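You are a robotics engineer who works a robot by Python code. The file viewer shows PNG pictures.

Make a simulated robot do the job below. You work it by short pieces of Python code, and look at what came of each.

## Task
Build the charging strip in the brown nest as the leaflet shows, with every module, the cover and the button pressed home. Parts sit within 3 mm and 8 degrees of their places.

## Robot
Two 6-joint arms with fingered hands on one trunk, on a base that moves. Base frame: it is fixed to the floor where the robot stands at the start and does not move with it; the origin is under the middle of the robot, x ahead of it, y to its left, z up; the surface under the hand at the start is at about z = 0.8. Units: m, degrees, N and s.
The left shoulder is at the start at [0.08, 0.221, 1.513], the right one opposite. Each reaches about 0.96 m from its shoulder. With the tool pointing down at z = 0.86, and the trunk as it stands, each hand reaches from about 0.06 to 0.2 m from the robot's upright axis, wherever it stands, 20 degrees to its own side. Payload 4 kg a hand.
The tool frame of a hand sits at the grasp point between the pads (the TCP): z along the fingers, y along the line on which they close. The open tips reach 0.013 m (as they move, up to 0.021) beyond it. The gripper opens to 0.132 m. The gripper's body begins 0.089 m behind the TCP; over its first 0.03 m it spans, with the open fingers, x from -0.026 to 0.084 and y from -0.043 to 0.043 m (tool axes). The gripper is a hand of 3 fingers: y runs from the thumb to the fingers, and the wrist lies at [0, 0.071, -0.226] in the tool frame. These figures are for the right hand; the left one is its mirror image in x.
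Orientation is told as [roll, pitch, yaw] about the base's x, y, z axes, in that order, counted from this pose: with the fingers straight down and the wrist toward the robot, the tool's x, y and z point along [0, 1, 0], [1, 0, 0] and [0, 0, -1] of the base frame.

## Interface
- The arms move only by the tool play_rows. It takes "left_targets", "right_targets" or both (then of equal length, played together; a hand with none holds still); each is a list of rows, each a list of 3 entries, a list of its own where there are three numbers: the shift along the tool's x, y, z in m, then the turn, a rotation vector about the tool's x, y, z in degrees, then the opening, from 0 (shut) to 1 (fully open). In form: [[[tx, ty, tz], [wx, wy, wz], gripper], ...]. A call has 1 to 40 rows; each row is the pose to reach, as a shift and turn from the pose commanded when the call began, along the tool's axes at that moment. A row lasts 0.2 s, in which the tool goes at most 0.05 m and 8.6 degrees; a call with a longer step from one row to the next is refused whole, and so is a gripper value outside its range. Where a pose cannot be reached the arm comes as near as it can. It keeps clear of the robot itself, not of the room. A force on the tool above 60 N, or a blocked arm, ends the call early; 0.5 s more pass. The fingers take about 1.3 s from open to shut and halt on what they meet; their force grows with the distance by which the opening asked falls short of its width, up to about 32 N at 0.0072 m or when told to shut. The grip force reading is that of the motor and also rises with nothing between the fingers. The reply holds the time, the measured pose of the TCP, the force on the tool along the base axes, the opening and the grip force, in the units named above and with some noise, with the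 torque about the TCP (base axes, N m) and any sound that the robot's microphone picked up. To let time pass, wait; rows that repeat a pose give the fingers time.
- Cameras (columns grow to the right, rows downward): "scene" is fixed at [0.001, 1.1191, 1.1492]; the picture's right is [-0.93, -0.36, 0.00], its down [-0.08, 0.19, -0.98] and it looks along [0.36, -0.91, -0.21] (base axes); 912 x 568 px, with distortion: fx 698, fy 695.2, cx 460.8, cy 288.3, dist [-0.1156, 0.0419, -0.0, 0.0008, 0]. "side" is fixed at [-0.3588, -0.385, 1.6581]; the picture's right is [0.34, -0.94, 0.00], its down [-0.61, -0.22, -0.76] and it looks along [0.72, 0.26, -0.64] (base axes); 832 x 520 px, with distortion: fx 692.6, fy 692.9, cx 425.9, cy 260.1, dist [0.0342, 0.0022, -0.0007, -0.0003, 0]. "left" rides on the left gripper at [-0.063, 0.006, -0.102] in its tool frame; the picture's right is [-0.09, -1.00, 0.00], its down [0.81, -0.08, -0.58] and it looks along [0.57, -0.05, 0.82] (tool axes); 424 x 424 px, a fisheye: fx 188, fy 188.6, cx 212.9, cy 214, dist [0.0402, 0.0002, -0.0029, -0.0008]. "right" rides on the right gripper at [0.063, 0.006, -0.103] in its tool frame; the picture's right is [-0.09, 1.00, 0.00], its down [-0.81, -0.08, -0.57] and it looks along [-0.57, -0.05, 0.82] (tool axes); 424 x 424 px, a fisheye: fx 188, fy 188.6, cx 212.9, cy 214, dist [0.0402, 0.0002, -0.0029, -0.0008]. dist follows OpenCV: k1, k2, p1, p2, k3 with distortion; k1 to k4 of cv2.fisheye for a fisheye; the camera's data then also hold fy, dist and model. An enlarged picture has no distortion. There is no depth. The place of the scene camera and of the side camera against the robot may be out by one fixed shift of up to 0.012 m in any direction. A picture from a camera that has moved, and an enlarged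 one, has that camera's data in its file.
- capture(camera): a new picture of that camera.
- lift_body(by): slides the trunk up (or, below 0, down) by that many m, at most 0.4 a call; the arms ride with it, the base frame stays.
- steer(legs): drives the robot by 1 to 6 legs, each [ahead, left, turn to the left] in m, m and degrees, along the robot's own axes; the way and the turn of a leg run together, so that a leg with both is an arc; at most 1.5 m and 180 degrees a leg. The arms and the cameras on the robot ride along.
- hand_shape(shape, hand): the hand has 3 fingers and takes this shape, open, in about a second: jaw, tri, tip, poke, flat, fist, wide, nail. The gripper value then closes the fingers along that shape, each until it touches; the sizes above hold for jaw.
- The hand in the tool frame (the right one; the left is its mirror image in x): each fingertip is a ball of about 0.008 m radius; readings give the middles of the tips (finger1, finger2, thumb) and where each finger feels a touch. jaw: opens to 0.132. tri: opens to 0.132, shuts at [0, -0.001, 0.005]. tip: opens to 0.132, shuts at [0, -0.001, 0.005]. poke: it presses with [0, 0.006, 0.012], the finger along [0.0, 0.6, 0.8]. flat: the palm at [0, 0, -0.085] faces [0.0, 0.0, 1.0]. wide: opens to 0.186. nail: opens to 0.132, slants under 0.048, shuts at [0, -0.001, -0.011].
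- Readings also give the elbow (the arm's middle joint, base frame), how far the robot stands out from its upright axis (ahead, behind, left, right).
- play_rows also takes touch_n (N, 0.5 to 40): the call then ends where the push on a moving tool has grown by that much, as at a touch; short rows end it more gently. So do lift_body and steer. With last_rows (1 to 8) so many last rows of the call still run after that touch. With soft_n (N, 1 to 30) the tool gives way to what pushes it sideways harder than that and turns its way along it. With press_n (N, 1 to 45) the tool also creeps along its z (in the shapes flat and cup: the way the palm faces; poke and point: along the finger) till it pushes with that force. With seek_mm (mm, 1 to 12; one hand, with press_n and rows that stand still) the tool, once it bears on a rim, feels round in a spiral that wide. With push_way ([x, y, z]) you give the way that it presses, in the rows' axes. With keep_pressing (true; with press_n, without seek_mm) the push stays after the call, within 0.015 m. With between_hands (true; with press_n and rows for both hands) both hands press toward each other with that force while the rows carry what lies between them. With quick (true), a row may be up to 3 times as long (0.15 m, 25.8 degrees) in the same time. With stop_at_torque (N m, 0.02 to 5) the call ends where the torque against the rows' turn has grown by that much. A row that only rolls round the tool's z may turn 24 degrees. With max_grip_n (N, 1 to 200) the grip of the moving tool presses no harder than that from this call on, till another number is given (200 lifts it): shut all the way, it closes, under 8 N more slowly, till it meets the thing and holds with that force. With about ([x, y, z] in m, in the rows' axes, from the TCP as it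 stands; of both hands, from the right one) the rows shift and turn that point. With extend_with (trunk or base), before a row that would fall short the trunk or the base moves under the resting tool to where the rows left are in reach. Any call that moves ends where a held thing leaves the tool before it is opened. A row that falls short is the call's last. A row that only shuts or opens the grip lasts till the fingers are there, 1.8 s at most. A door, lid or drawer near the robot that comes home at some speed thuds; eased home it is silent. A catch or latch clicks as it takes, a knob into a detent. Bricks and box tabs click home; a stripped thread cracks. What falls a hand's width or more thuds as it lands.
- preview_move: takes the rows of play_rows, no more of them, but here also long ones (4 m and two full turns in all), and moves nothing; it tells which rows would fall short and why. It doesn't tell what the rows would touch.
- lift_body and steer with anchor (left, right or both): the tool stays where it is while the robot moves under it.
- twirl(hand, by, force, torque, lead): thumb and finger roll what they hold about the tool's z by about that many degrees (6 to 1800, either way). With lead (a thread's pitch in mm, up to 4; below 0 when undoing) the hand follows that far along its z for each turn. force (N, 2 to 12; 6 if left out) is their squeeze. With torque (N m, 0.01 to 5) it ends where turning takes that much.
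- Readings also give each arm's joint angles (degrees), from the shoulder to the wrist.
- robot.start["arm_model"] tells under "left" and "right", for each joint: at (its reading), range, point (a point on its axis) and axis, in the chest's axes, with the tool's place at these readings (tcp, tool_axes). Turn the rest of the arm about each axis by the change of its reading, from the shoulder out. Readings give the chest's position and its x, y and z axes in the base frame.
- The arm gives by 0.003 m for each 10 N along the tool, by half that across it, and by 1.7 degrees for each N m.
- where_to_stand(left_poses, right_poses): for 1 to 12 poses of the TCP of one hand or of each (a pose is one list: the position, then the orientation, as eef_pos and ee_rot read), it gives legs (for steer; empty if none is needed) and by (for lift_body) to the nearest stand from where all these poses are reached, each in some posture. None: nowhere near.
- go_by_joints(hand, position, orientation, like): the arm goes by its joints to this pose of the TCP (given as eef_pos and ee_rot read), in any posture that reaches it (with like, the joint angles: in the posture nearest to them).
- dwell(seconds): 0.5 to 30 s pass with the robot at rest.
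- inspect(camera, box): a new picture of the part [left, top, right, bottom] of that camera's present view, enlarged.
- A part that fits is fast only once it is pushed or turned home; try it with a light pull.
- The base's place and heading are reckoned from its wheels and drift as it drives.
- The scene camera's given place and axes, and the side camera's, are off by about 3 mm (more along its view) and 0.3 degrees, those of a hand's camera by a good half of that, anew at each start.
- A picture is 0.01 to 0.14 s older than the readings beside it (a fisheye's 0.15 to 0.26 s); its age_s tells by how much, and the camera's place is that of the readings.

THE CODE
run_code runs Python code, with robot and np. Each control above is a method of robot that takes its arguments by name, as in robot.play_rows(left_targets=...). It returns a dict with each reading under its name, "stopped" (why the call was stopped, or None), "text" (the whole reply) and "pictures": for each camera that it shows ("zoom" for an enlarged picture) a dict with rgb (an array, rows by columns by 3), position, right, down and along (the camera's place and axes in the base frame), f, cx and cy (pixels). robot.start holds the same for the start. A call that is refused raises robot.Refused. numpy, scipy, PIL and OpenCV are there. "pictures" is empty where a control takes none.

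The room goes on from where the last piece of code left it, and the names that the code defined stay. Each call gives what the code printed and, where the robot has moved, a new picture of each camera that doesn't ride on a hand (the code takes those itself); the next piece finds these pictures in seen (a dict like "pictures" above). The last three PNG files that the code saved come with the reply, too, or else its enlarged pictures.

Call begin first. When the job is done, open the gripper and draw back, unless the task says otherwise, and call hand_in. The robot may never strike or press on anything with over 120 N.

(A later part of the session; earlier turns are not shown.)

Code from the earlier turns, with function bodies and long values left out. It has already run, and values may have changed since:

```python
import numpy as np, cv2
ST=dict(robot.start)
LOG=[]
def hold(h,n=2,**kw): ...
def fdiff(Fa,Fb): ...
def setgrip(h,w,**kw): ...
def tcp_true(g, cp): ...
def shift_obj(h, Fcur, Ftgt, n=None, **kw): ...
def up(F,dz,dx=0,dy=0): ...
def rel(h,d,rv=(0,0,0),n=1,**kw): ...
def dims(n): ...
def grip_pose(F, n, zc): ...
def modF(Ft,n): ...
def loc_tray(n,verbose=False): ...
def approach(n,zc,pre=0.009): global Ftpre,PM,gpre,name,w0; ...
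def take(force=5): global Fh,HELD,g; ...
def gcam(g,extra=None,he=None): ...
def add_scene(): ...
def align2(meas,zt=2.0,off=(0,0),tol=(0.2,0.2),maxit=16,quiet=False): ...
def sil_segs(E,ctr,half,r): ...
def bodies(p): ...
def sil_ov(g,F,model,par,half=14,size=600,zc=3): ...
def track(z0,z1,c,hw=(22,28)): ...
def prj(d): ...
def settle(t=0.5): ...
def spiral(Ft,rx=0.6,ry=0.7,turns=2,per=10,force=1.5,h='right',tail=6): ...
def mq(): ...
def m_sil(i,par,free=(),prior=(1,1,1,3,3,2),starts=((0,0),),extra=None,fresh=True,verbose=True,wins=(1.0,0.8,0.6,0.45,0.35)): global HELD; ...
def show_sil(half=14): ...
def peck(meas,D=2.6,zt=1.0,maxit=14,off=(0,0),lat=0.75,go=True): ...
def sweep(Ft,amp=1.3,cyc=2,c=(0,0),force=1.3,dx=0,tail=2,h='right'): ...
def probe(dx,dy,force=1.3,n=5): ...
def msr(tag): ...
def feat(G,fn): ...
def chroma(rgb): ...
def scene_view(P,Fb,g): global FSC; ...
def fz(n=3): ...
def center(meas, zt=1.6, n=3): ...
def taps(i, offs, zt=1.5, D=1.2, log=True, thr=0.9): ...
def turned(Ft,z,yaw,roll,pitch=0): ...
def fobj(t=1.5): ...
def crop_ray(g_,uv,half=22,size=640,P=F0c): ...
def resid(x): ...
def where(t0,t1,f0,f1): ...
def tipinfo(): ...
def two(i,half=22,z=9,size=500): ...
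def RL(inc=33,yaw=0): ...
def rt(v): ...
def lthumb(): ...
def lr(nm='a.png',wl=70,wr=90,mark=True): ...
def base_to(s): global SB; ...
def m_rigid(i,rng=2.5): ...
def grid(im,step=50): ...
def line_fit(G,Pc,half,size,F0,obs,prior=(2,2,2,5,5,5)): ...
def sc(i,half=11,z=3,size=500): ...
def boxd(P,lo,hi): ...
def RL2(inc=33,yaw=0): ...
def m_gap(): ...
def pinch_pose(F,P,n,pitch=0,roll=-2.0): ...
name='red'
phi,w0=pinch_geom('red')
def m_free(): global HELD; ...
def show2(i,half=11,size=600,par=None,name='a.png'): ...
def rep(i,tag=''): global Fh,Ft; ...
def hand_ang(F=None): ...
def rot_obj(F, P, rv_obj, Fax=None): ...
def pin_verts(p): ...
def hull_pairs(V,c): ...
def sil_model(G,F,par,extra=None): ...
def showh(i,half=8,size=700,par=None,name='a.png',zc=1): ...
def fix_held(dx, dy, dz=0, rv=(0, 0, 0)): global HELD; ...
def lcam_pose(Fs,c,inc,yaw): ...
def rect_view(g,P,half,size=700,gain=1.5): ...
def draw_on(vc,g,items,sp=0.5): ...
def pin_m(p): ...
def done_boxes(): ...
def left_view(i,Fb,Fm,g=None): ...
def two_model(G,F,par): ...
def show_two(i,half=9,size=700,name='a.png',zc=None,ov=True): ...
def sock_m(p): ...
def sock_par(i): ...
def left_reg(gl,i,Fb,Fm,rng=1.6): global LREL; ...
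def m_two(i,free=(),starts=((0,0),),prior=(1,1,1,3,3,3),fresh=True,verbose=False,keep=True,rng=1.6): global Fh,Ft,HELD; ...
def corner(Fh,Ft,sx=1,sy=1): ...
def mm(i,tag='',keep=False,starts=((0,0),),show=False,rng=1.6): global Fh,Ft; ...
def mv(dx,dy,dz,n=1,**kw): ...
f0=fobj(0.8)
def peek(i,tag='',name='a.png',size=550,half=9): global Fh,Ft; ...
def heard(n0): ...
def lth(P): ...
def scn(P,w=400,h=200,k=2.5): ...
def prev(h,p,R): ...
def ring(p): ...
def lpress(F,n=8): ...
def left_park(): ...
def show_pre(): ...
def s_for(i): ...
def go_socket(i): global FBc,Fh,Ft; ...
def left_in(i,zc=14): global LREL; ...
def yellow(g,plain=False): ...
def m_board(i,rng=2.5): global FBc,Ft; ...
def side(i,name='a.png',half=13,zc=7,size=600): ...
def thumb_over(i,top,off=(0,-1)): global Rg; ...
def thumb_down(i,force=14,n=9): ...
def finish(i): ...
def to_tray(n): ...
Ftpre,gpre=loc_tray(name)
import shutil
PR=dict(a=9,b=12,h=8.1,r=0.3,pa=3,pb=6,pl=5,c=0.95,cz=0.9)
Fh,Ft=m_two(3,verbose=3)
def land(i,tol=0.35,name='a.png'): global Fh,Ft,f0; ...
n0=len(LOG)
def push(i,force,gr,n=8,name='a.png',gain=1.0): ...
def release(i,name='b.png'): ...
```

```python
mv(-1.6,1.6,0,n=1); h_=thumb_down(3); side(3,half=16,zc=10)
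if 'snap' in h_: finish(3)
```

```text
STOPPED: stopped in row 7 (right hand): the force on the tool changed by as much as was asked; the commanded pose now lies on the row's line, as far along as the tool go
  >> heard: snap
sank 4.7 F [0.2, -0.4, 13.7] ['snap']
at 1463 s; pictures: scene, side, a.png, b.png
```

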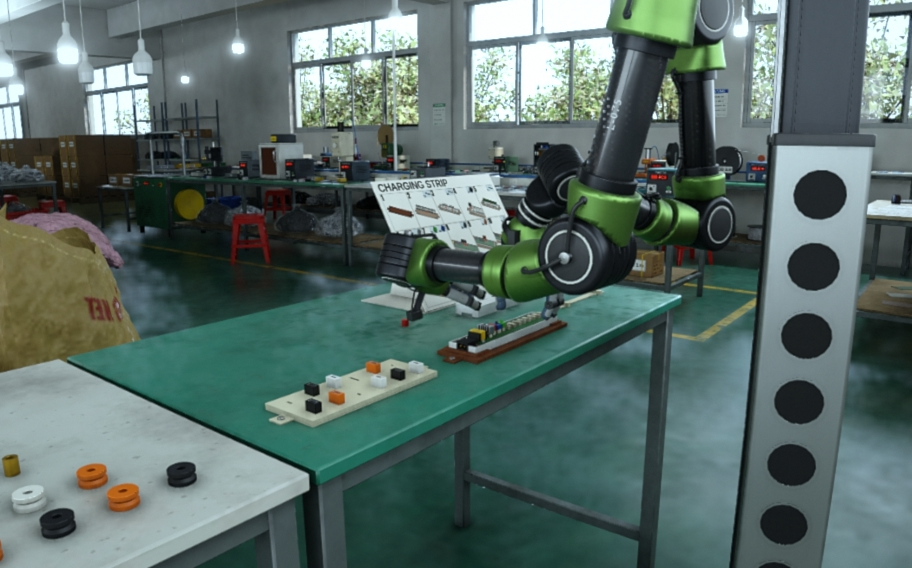

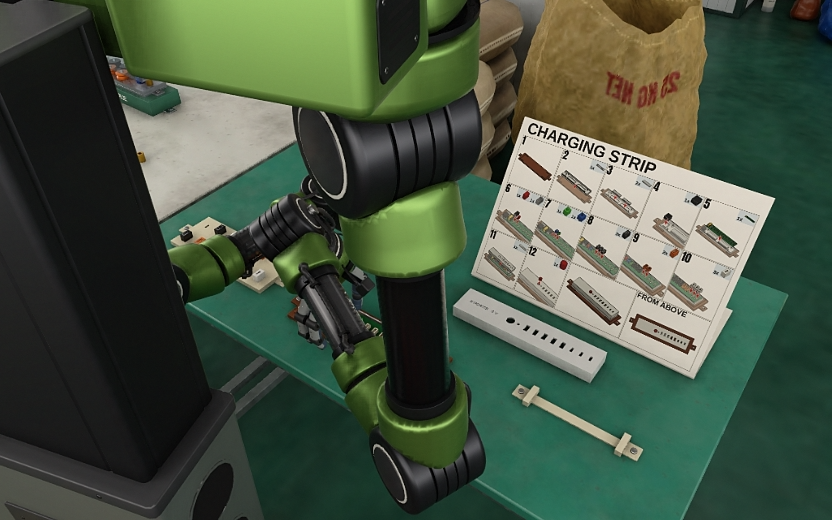

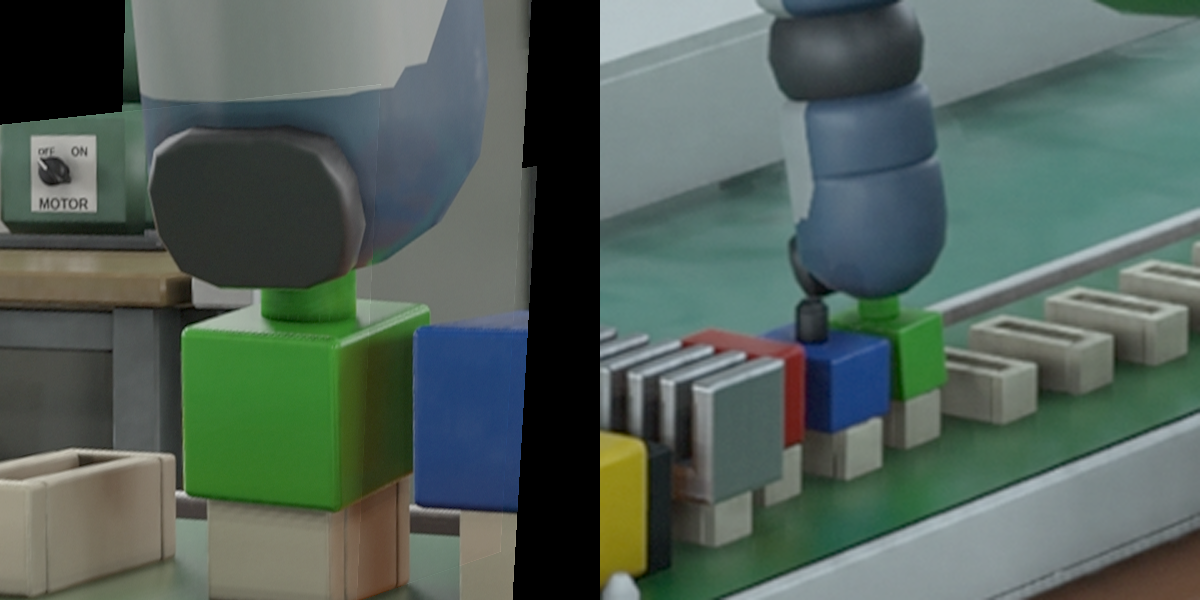

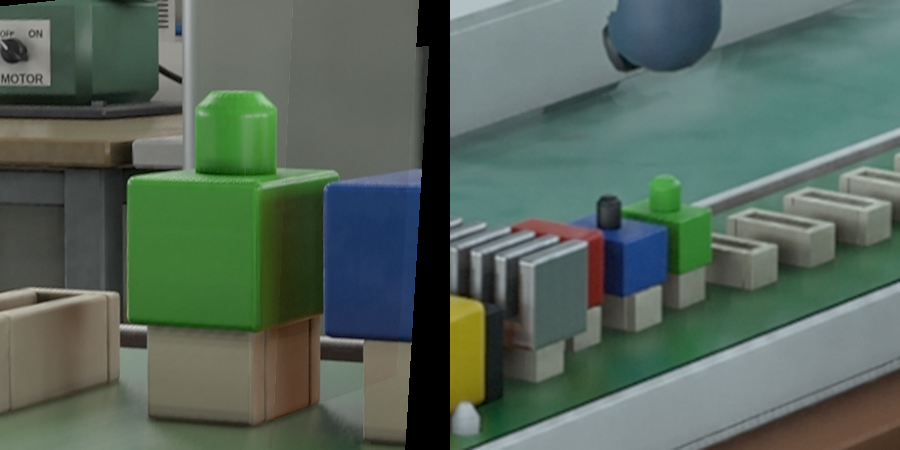

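```python
to_tray('black2'); approach('black2',10.5); tipinfo(); PM=dict(zip('abh',dims('black2'))); show_pre()
```

```text
base [0.0344, 0.1268, -0.4]
tray [ 0.4  1.8  0.5  0.  -0.  -0.3] 0.67
tcp err (obj axes) [ 0.44  0.09 -0.51] 0.73
right [0.4382 0.2513 0.8248] [-0.4, 0.1, -175.8] F [-0.3, 0.8, -1.0] M [0.02, 0.0, -0.03] op 0.028 gf 0.0 q [-53.5, 6.5, 0.0, 97.5, -29.7, -76.7, -131.1] ch [0.0358, 0.1285, 1.3737]
   op 0.028 gf 0.0 [[12.5, 21.2, 4.7], [-12.4, 21.0, 5.2], [0.1, -23.5, 4.1]] None [0.37, 0.1, 0.13]
at 1484 s; pictures: scene, side, a.png
```

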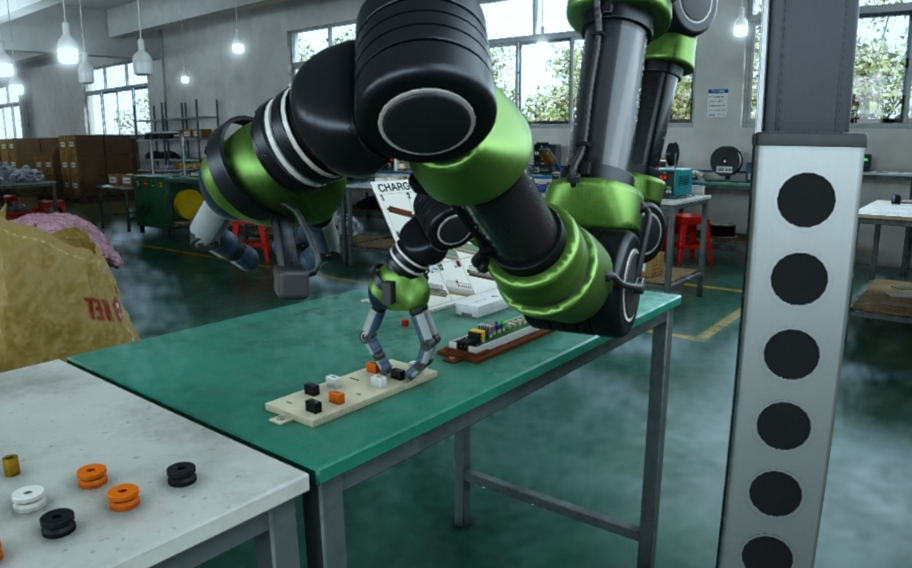

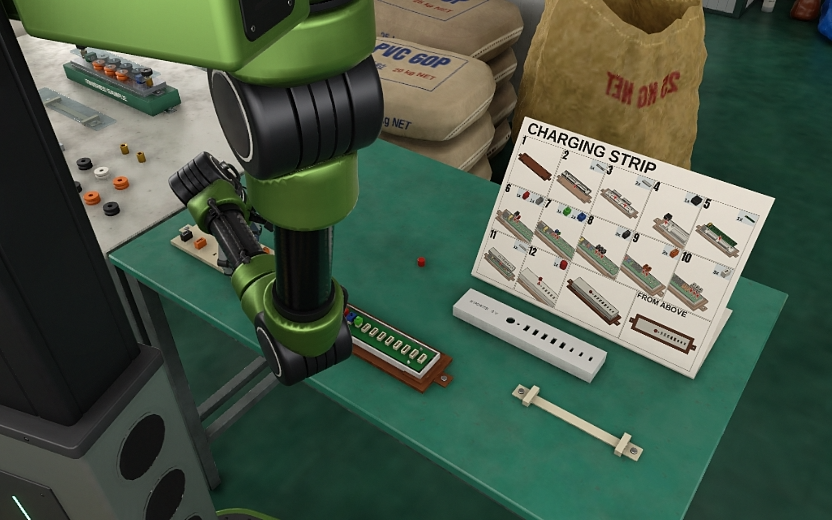

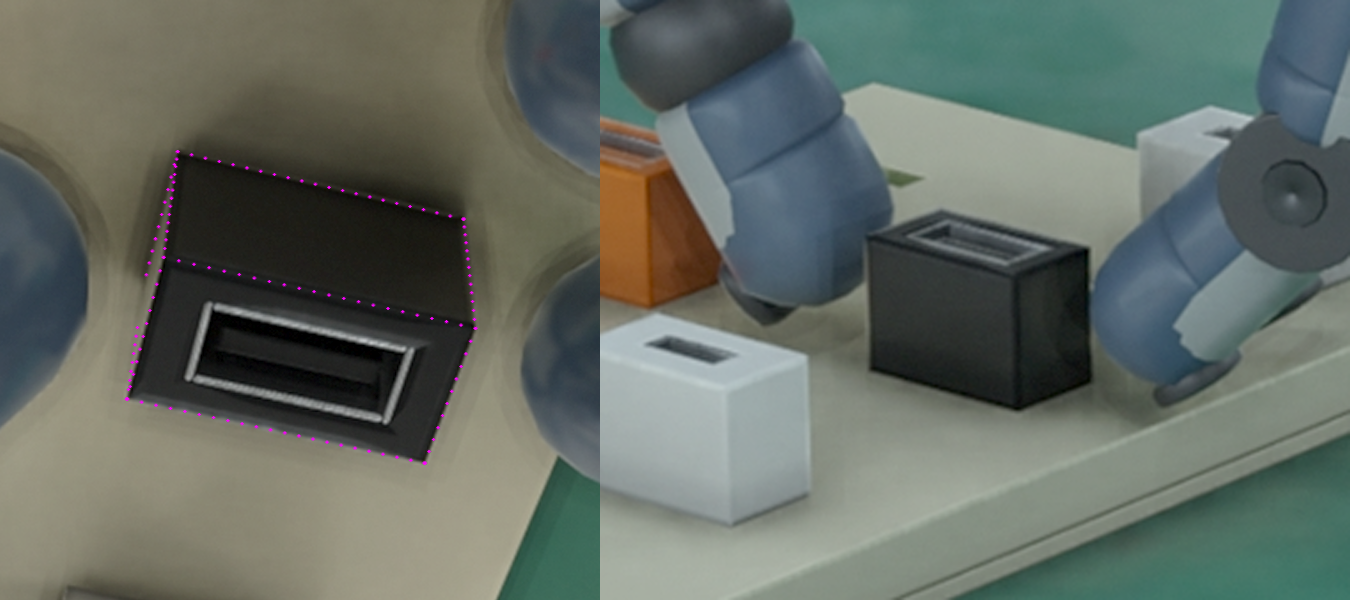

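```python
rel('right',Ftpre[1]@np.array([-0.4,0,2.2])*1e-3); Ftpre,gpre=loc_tray(name)
PMU=dict(a=11.0,b=19.95,h=13.4); PRU=dict(a=11,b=20,h=13.45,r=0.25,pa=3,pb=12,pl=5,c=0.95,cz=0.9)
def bring(i):
    global PM,PR,Fh,Ft
    PM=dict(PMU); take(4); tipinfo(); shutil.copy('a.png','b.png'); assert ST['right_opening']>w0-0.0052 and ST['right_grasp_force']>2
    go_socket(i); left_in(i,zc=14 if i<7 else 19); PR=dict(PRU)
    Fh,Ft=m_rigid(i); shift_obj('right',Fh,up(Ft,7,1.0))
    Fh,Ft=m_two(i,verbose=3); show_two(i,half=12)
bring(4)
```

```text
pos [0.4365 0.2507 0.8274] F [-0.1, -0.2, -0.2] M [0.01, 0.0, 0.0] op 0.0167 gf 3.8 touch [None, [-0.0094, 0.0097, 0.0043], [-0.0035, -0.0087, 0.0043]]
  pos [0.438  0.2522 0.8393] F [0.4, 0.9, 0.5] M [0.04, 0.05, 0.01] op 0.0167 gf 4.1 touch [None, [-0.0082, 0.0096, 0.0043], [-0.0031, -0.0089, 0.0041]]
in hand vs nominal [ 0.35 -0.75  0.87  1.56  1.77 -1.56] inl 0.98
   op 0.0167 gf 3.7 [[12.4, 13.0, 3.9], [-11.8, 17.0, 5.5], [0.1, -15.8, 3.4]] [None, [-0.0085, 0.0093, 0.0055], [-0.0025, -0.0088, 0.0041]] [0.22, -0.06, -0.1]
base [0.0086, 0.0257, -0.2]
hover [ 0.39  0.25 19.97 -0.14  0.03 -0.05] 0.84
right [ 0.3621 -0.0275  0.8692] [0.6, -2.0, -174.2] F [0.1, 0.4, -0.3] M [0.02, -0.02, 0.0] op 0.0167 gf 4.0 q [-37.9, -15.6, 0.0, 128.0, -19.6, -79.5, -150.7] ch [0.0085, 0.0274, 1.3738]
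left [ 0.4427 -0.1033  0.8475] [62.0, -0.2, 147.9] F [-0.3, -0.7, -0.4] M [-0.04, 0.01, 0.02] op 0.0106 gf 0.1 q [-19.4, 6.9, 0.0, 80.9, -113.3, 60.2, -8.8] ch [0.0103, 0.0251, 1.3737]
    292 [204, 157] 0.88 0.055 [-0.44 -0.47  6.15  0.59 -2.67  0.22] [0.02 0.04 0.02 0.24 0.25 0.2 ] {}
    291 [204, 157] 0.87 0.055 [-0.44 -0.47  6.15  0.59 -2.66  0.22] [0.02 0.04 0.02 0.24 0.25 0.2 ] {}
    291 [204, 157] 0.87 0.056 [-0.44 -0.47  6.15  0.59 -2.66  0.22] [0.02 0.04 0.02 0.24 0.25 0.2 ] {}
at 1512 s; pictures: scene, side, b.png, a.png
```

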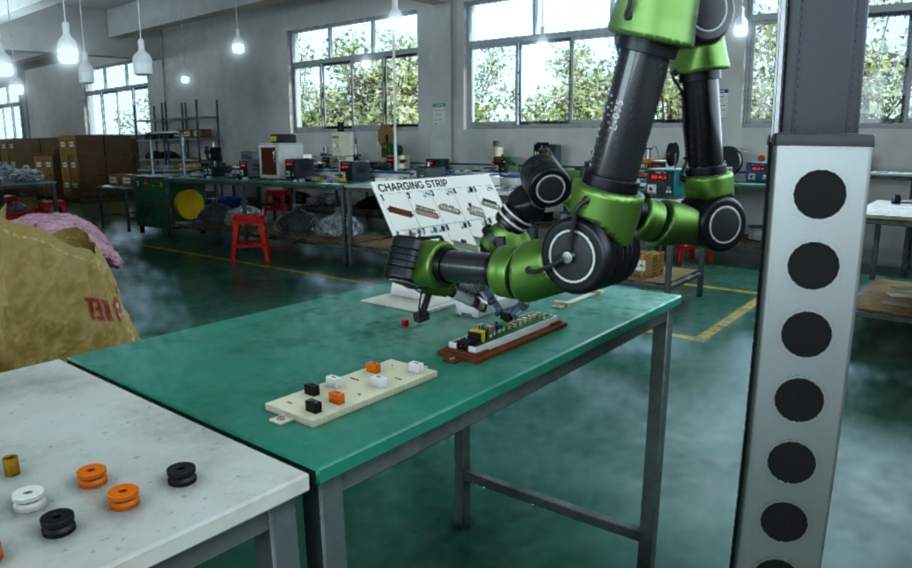

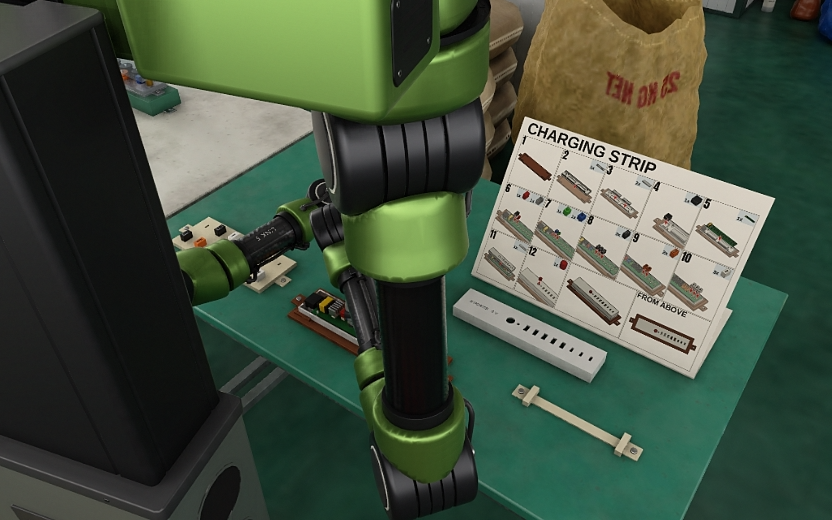

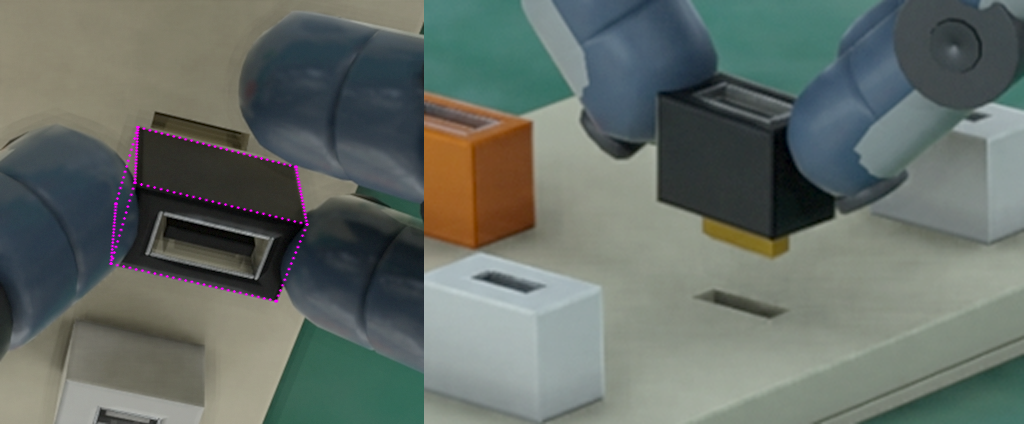

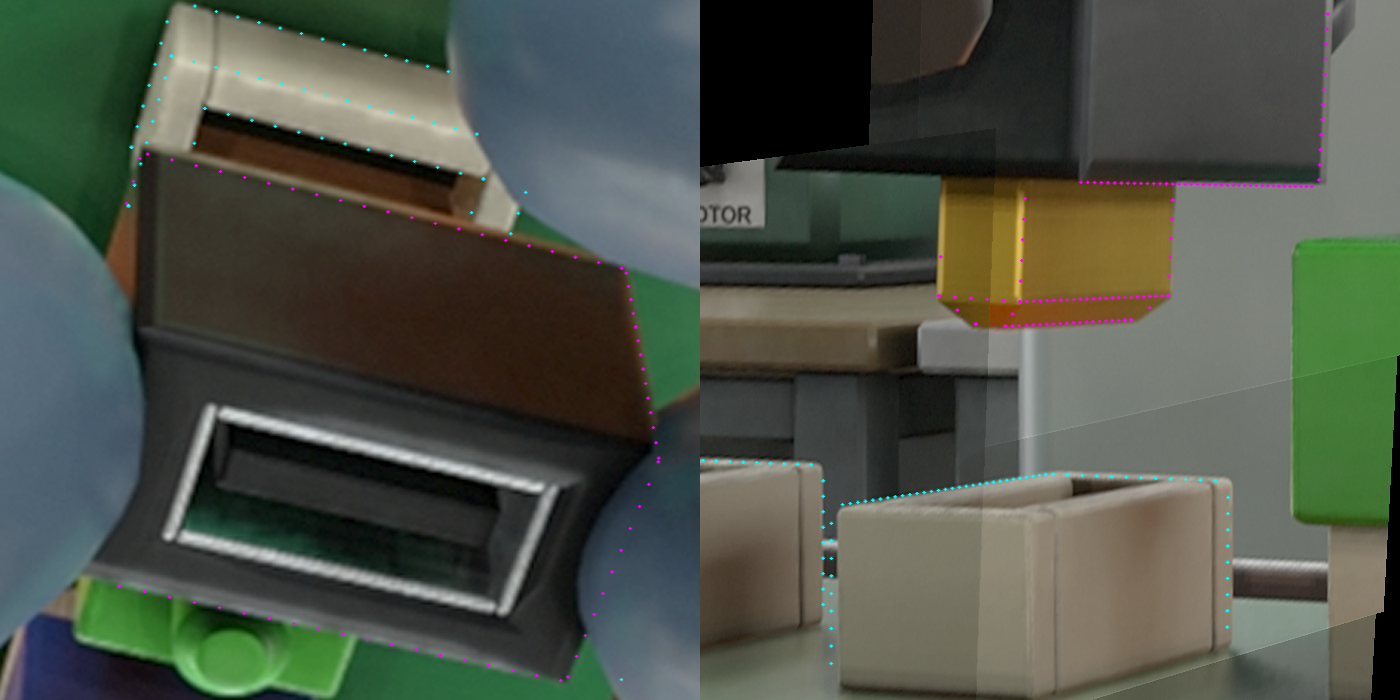

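```python
n0=len(LOG); d=land(4)
```

```text
aligned 3 [-0.15 -0.04  0.44  0.55 -0.2   0.17]
landed rigid [-0.16  0.52 -0.25  0.46 -0.16  0.2 ] F [ 0.3  -0.09  2.44] op 0.0157 gf 3.8
at 1520 s; pictures: scene, side, a.png
```

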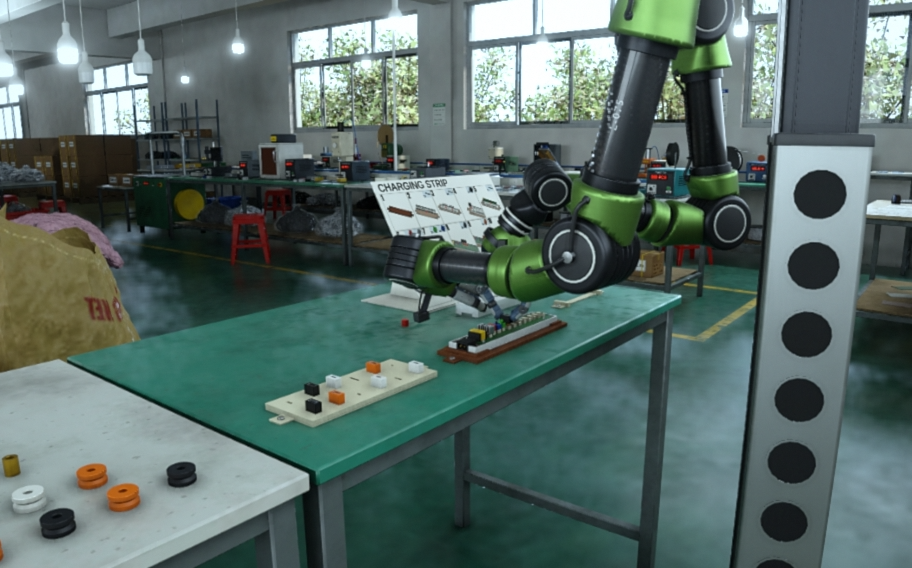

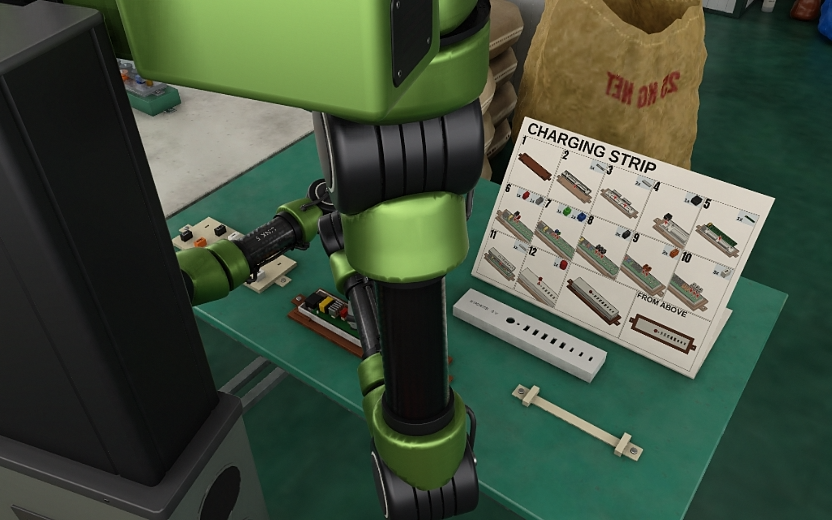

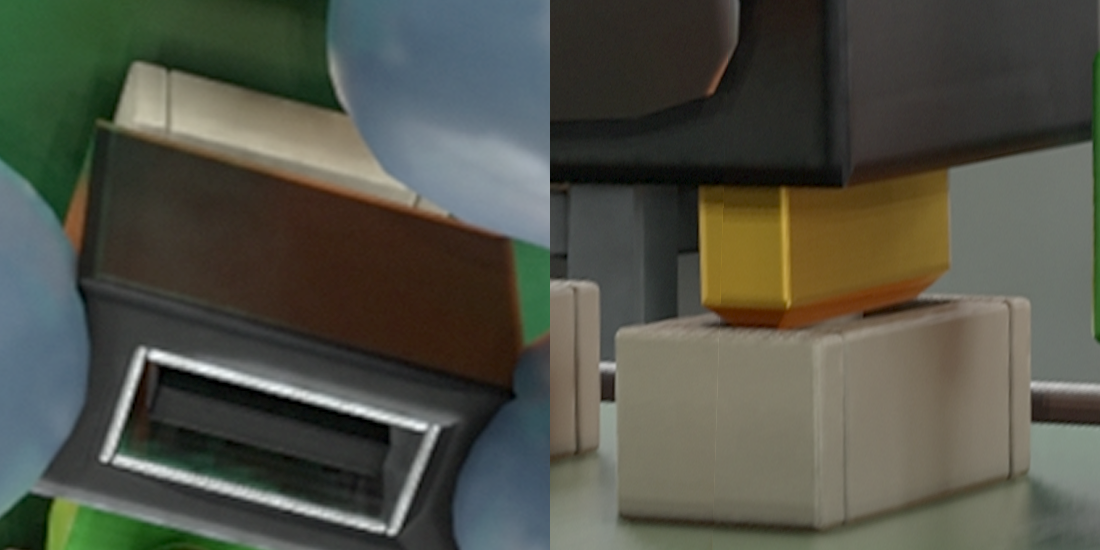

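```python
push(4,7,8,gain=1.4); print(heard(n0))
```

```text
7N rigid [-0.03  0.23 -3.1   0.57 -0.03  0.2 ] F [ 0.62 -0.35  6.3 ] op 0.0146 gf 7.8
   op 0.0146 gf 7.8 [[11.8, 9.2, 2.8], [-11.8, 16.1, 4.6], [0.4, -14.1, 2.6]] [None, [-0.0086, 0.0112, 0.0059], [-0.0028, -0.0075, 0.0036]] [-0.53, -0.48, 6.3]
[]
at 1525 s; pictures: scene, side, a.png
```

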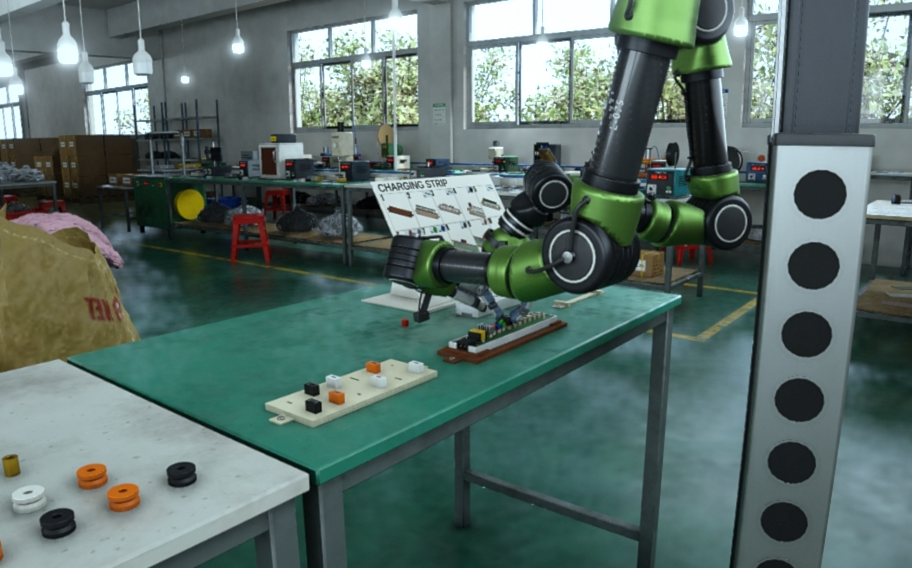

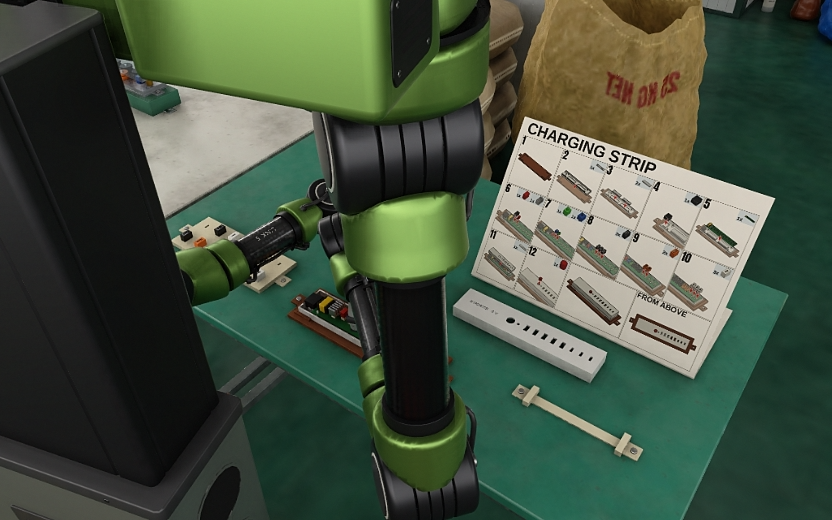

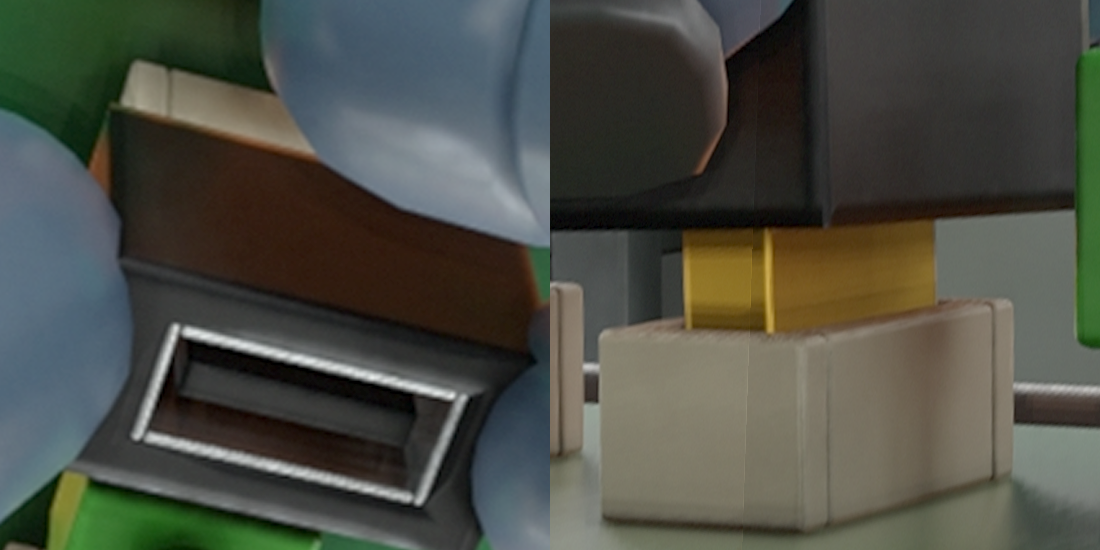

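```python
push(4,10,11,n=8,gain=0.7,name='c.png'); print(heard(n0)); release(4); print(heard(n0))
thumb_over(4,16.0,off=(0,-1.5)); side(4,half=16,zc=10)
```

```text
10N rigid [-0.45  0.03 -5.18  0.76  0.03  0.18] F [0.74 0.9  9.63] op 0.015 gf 10.9
   op 0.015 gf 10.9 [[11.8, 6.8, 1.8], [-12.5, 15.4, 3.6], [0.4, -14.1, 2.6]] [None, [-0.0086, 0.0113, 0.0045], [-0.0028, -0.0081, 0.0028]] [0.62, -0.94, 9.63]
[]
  >> heard: snap
open rigid [ 0.07 -0.47 -6.16  0.54 -0.23  0.24] F [ 0.33 -0.08  0.18] op 0.0265 gf 0.0
['snap']
thumb at [-0.2 -1.7 29.7] inl 0.83 [ -54.  -17.    0.  128.  -37.  -93. -118.]
at 1543 s; pictures: scene, side, c.png, b.png, a.png
```

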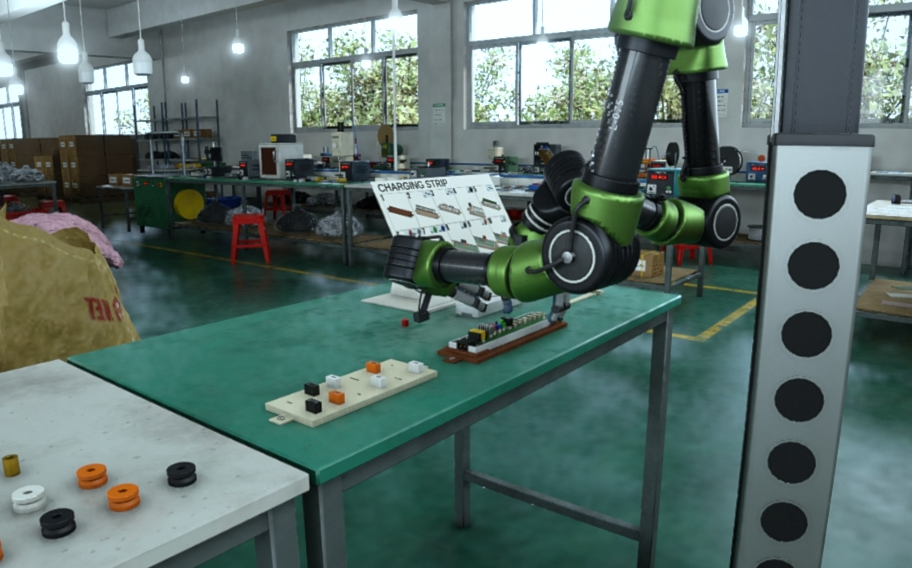

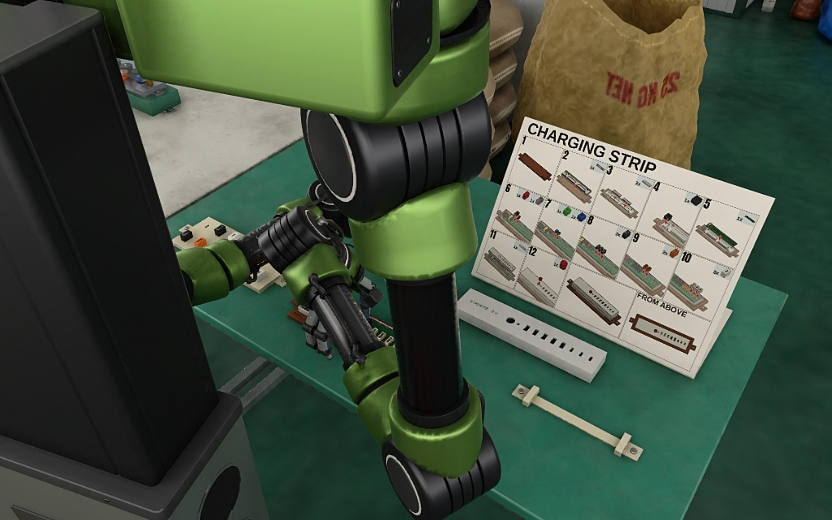

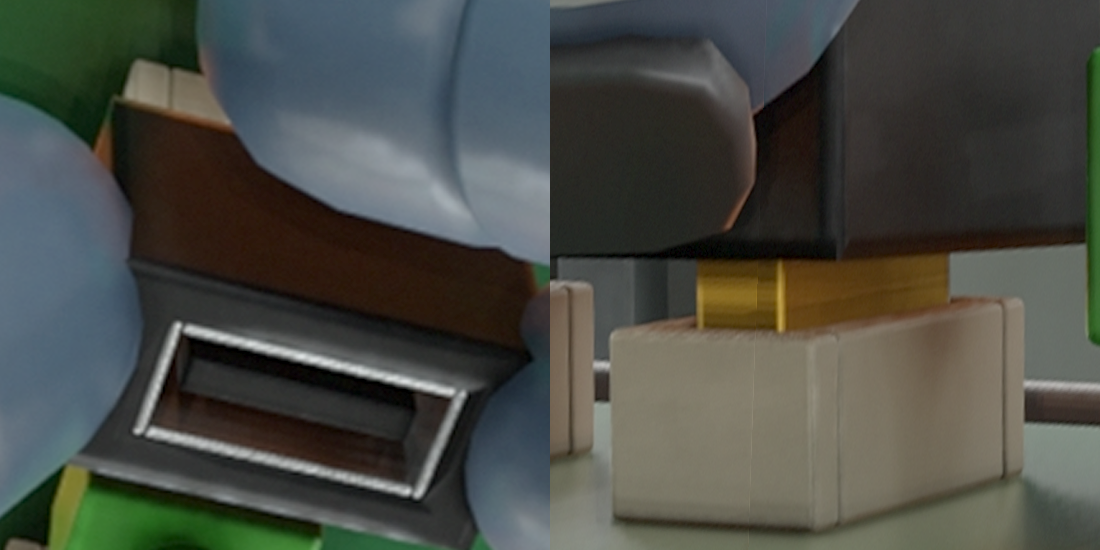

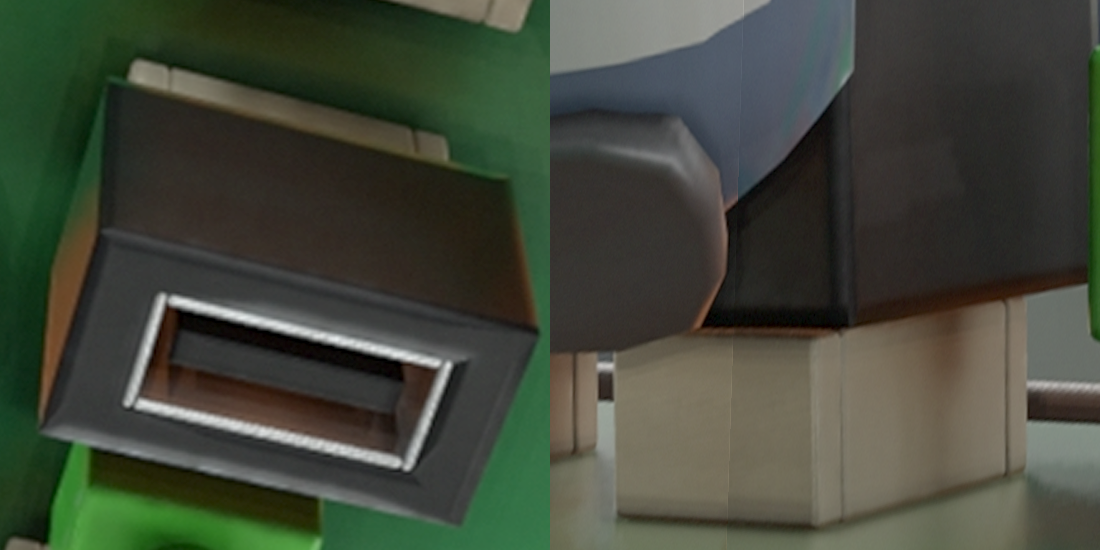

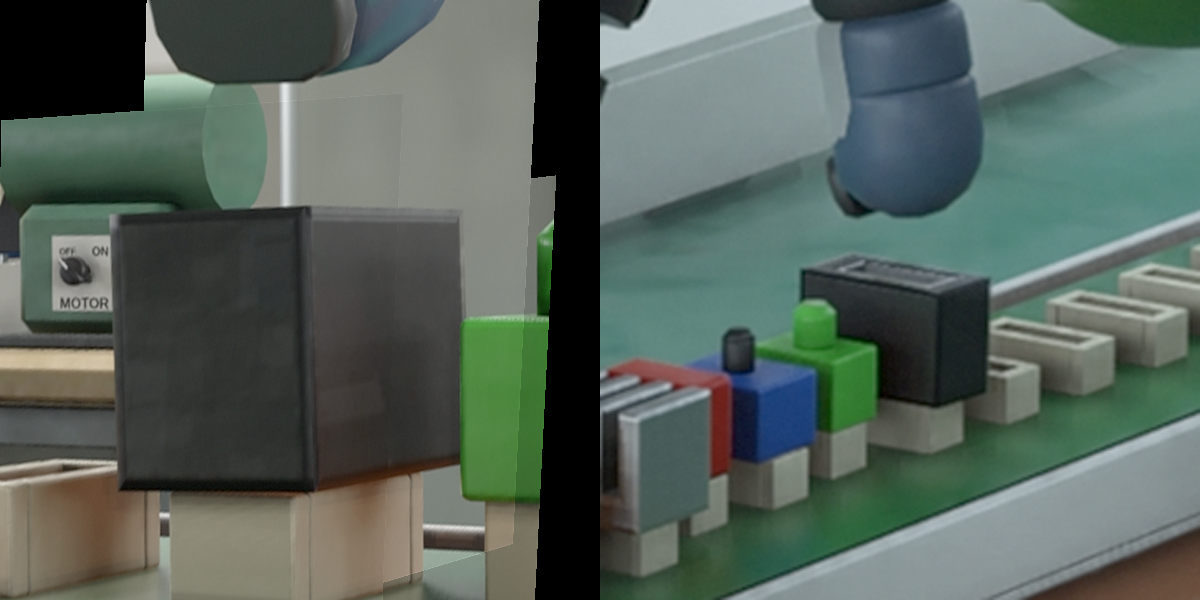

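```python
mv(0,1.0,-2.5,n=1); thumb_down(4,16); finish(4)
```

```text
STOPPED: stopped in row 6 (right hand): the force on the tool changed by as much as was asked; the commanded pose now lies on the row's line, as far along as the tool go
sank 5.2 F [-2.2, -1.3, 16.1] []
at 1550 s; pictures: scene, side, b.png
```

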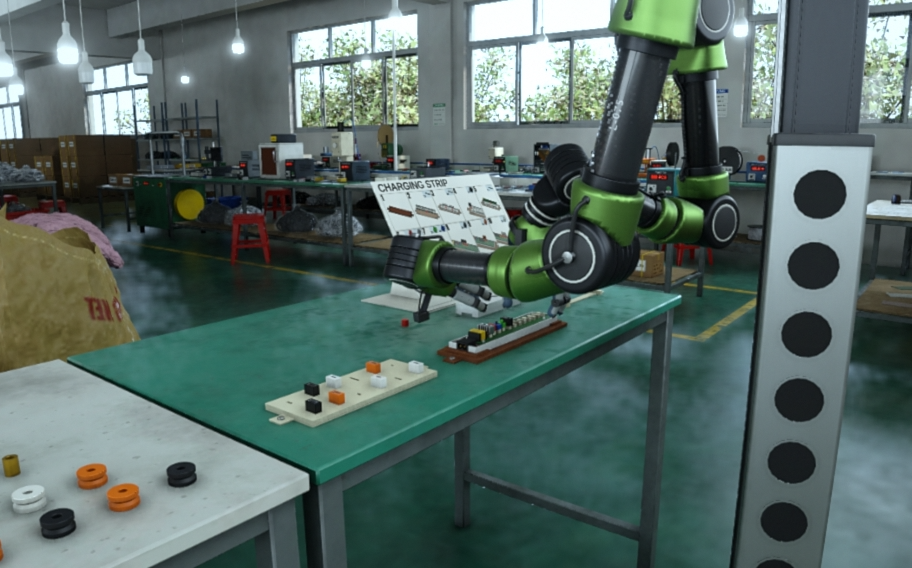

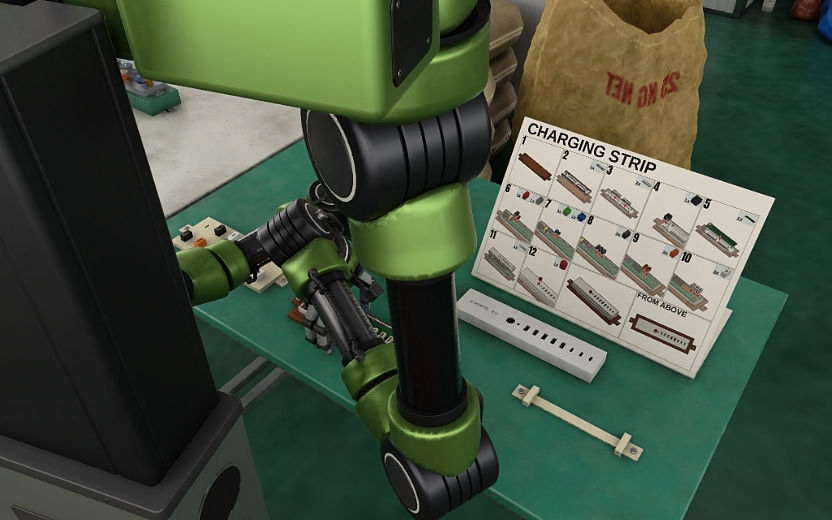

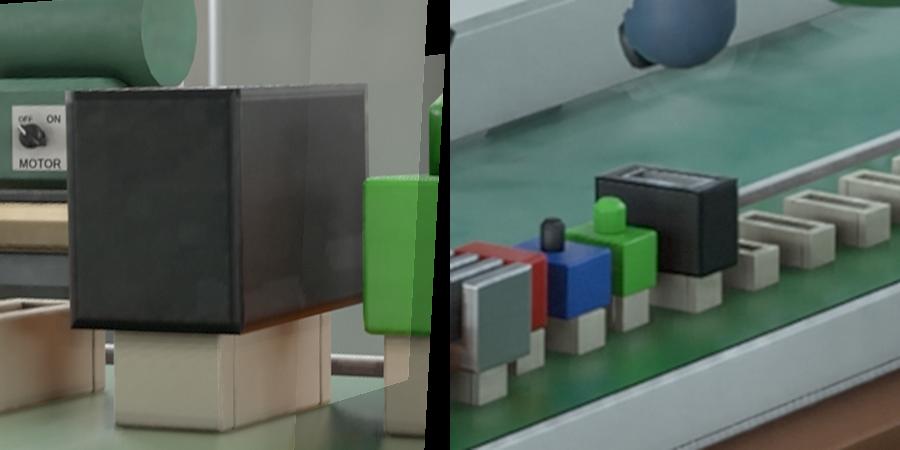

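```python
def fetch(n,i):
    global Ftpre,gpre,n0
    to_tray(n); approach(n,12.3)
    p,R=grip_pose(modF(Ftpre,n),n,12.3); pt,Rt=tcp_true(gpre,gcam(gpre)); e=Ftpre[1].T@(pt-p)*1e3; assert np.abs(e).max()<1.3 and gpre['inf']['inl']>0.45, (e,gpre['inf']['inl'])
    bring(i); shutil.copy('a.png','c.png'); d=fdiff(Ft,Fh); assert m_two.inl>0.75 and np.abs(d[3:]).max()<7, d
    n0=len(LOG); return land(i)
fetch('black0',5)
```

```text
base [0.0416, 0.1469, -0.4]
tray [ 1.5  1.3  0.1 -0.1 -0.1 -0.3] 0.72
tcp err (obj axes) [-0.03  0.24 -0.46] 0.75
right [0.5195 0.3505 0.827 ] [0.2, 0.4, -175.8] F [0.1, 0.4, 0.3] M [0.02, -0.01, -0.01] op 0.0264 gf 0.1 q [-52.6, 24.0, 0.0, 73.3, -30.8, -70.5, -128.7] ch [0.0438, 0.1495, 1.3741]
  pos [0.5196 0.3505 0.8271] F [0.4, 0.0, 1.0] M [-0.03, -0.01, 0.0] op 0.0153 gf 4.2 touch [None, [-0.0084, 0.0098, 0.0052], [-0.0026, -0.0091, 0.0032]]
  pos [0.5191 0.3505 0.8388] F [0.0, -0.5, -0.4] M [-0.02, 0.0, -0.02] op 0.0152 gf 4.1 touch [None, [-0.0079, 0.0108, 0.0048], [-0.0032, -0.0086, 0.0038]]
in hand vs nominal [ 0.59 -0.65  0.87  0.41  1.79 -0.86] inl 0.98
   op 0.0152 gf 4.1 [[12.8, 13.5, 3.8], [-12.0, 15.7, 6.3], [-0.1, -15.4, 3.5]] [None, [-0.01, 0.0109, 0.0043], [-0.0022, -0.0091, 0.0042]] [0.16, -0.07, 0.07]
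base [0.004, 0.0201, -0.4]
hover [ 0.63  1.11 18.45  0.22  0.08 -0.15] 0.84
right [ 0.3581 -0.0434  0.8676] [1.9, -0.2, -175.1] F [1.2, -0.3, -0.3] M [-0.01, 0.0, 0.01] op 0.0152 gf 4.2 q [-38.6, -17.0, 0.0, 128.4, -22.3, -78.1, -149.4] ch [0.0057, 0.0191, 1.3728]
left [ 0.4398 -0.1196  0.8513] [62.0, 0.0, 148.1] F [-0.6, 0.1, 0.4] M [-0.02, -0.03, 0.01] op 0.0106 gf 0.1 q [-20.4, 7.1, 0.0, 81.3, -113.7, 59.3, -7.9] ch [0.0065, 0.0183, 1.3741]
    276 [190, 156] 0.88 0.064 [-0.32 -0.38  6.27  3.09 -3.21 -1.23] [0.03 0.05 0.02 0.27 0.31 0.24] {}
    261 [194, 156] 0.83 0.071 [-0.38 -0.38  6.27  2.94 -3.01 -0.76] [0.03 0.05 0.02 0.26 0.28 0.23] {}
    261 [194, 156] 0.82 0.07 [-0.38 -0.38  6.27  2.94 -3.01 -0.76] [0.03 0.05 0.02 0.26 0.29 0.23] {}
  aligned 3 [ 0.28 -0.06  1.61 -0.11 -0.23  0.36]
landed rigid [-0.55 -0.16  0.2  -0.01 -0.25  0.37] F [0.37 0.85 1.54] op 0.0153 gf 3.8
at 1608 s; pictures: scene, side, b.png, c.png, a.png
```

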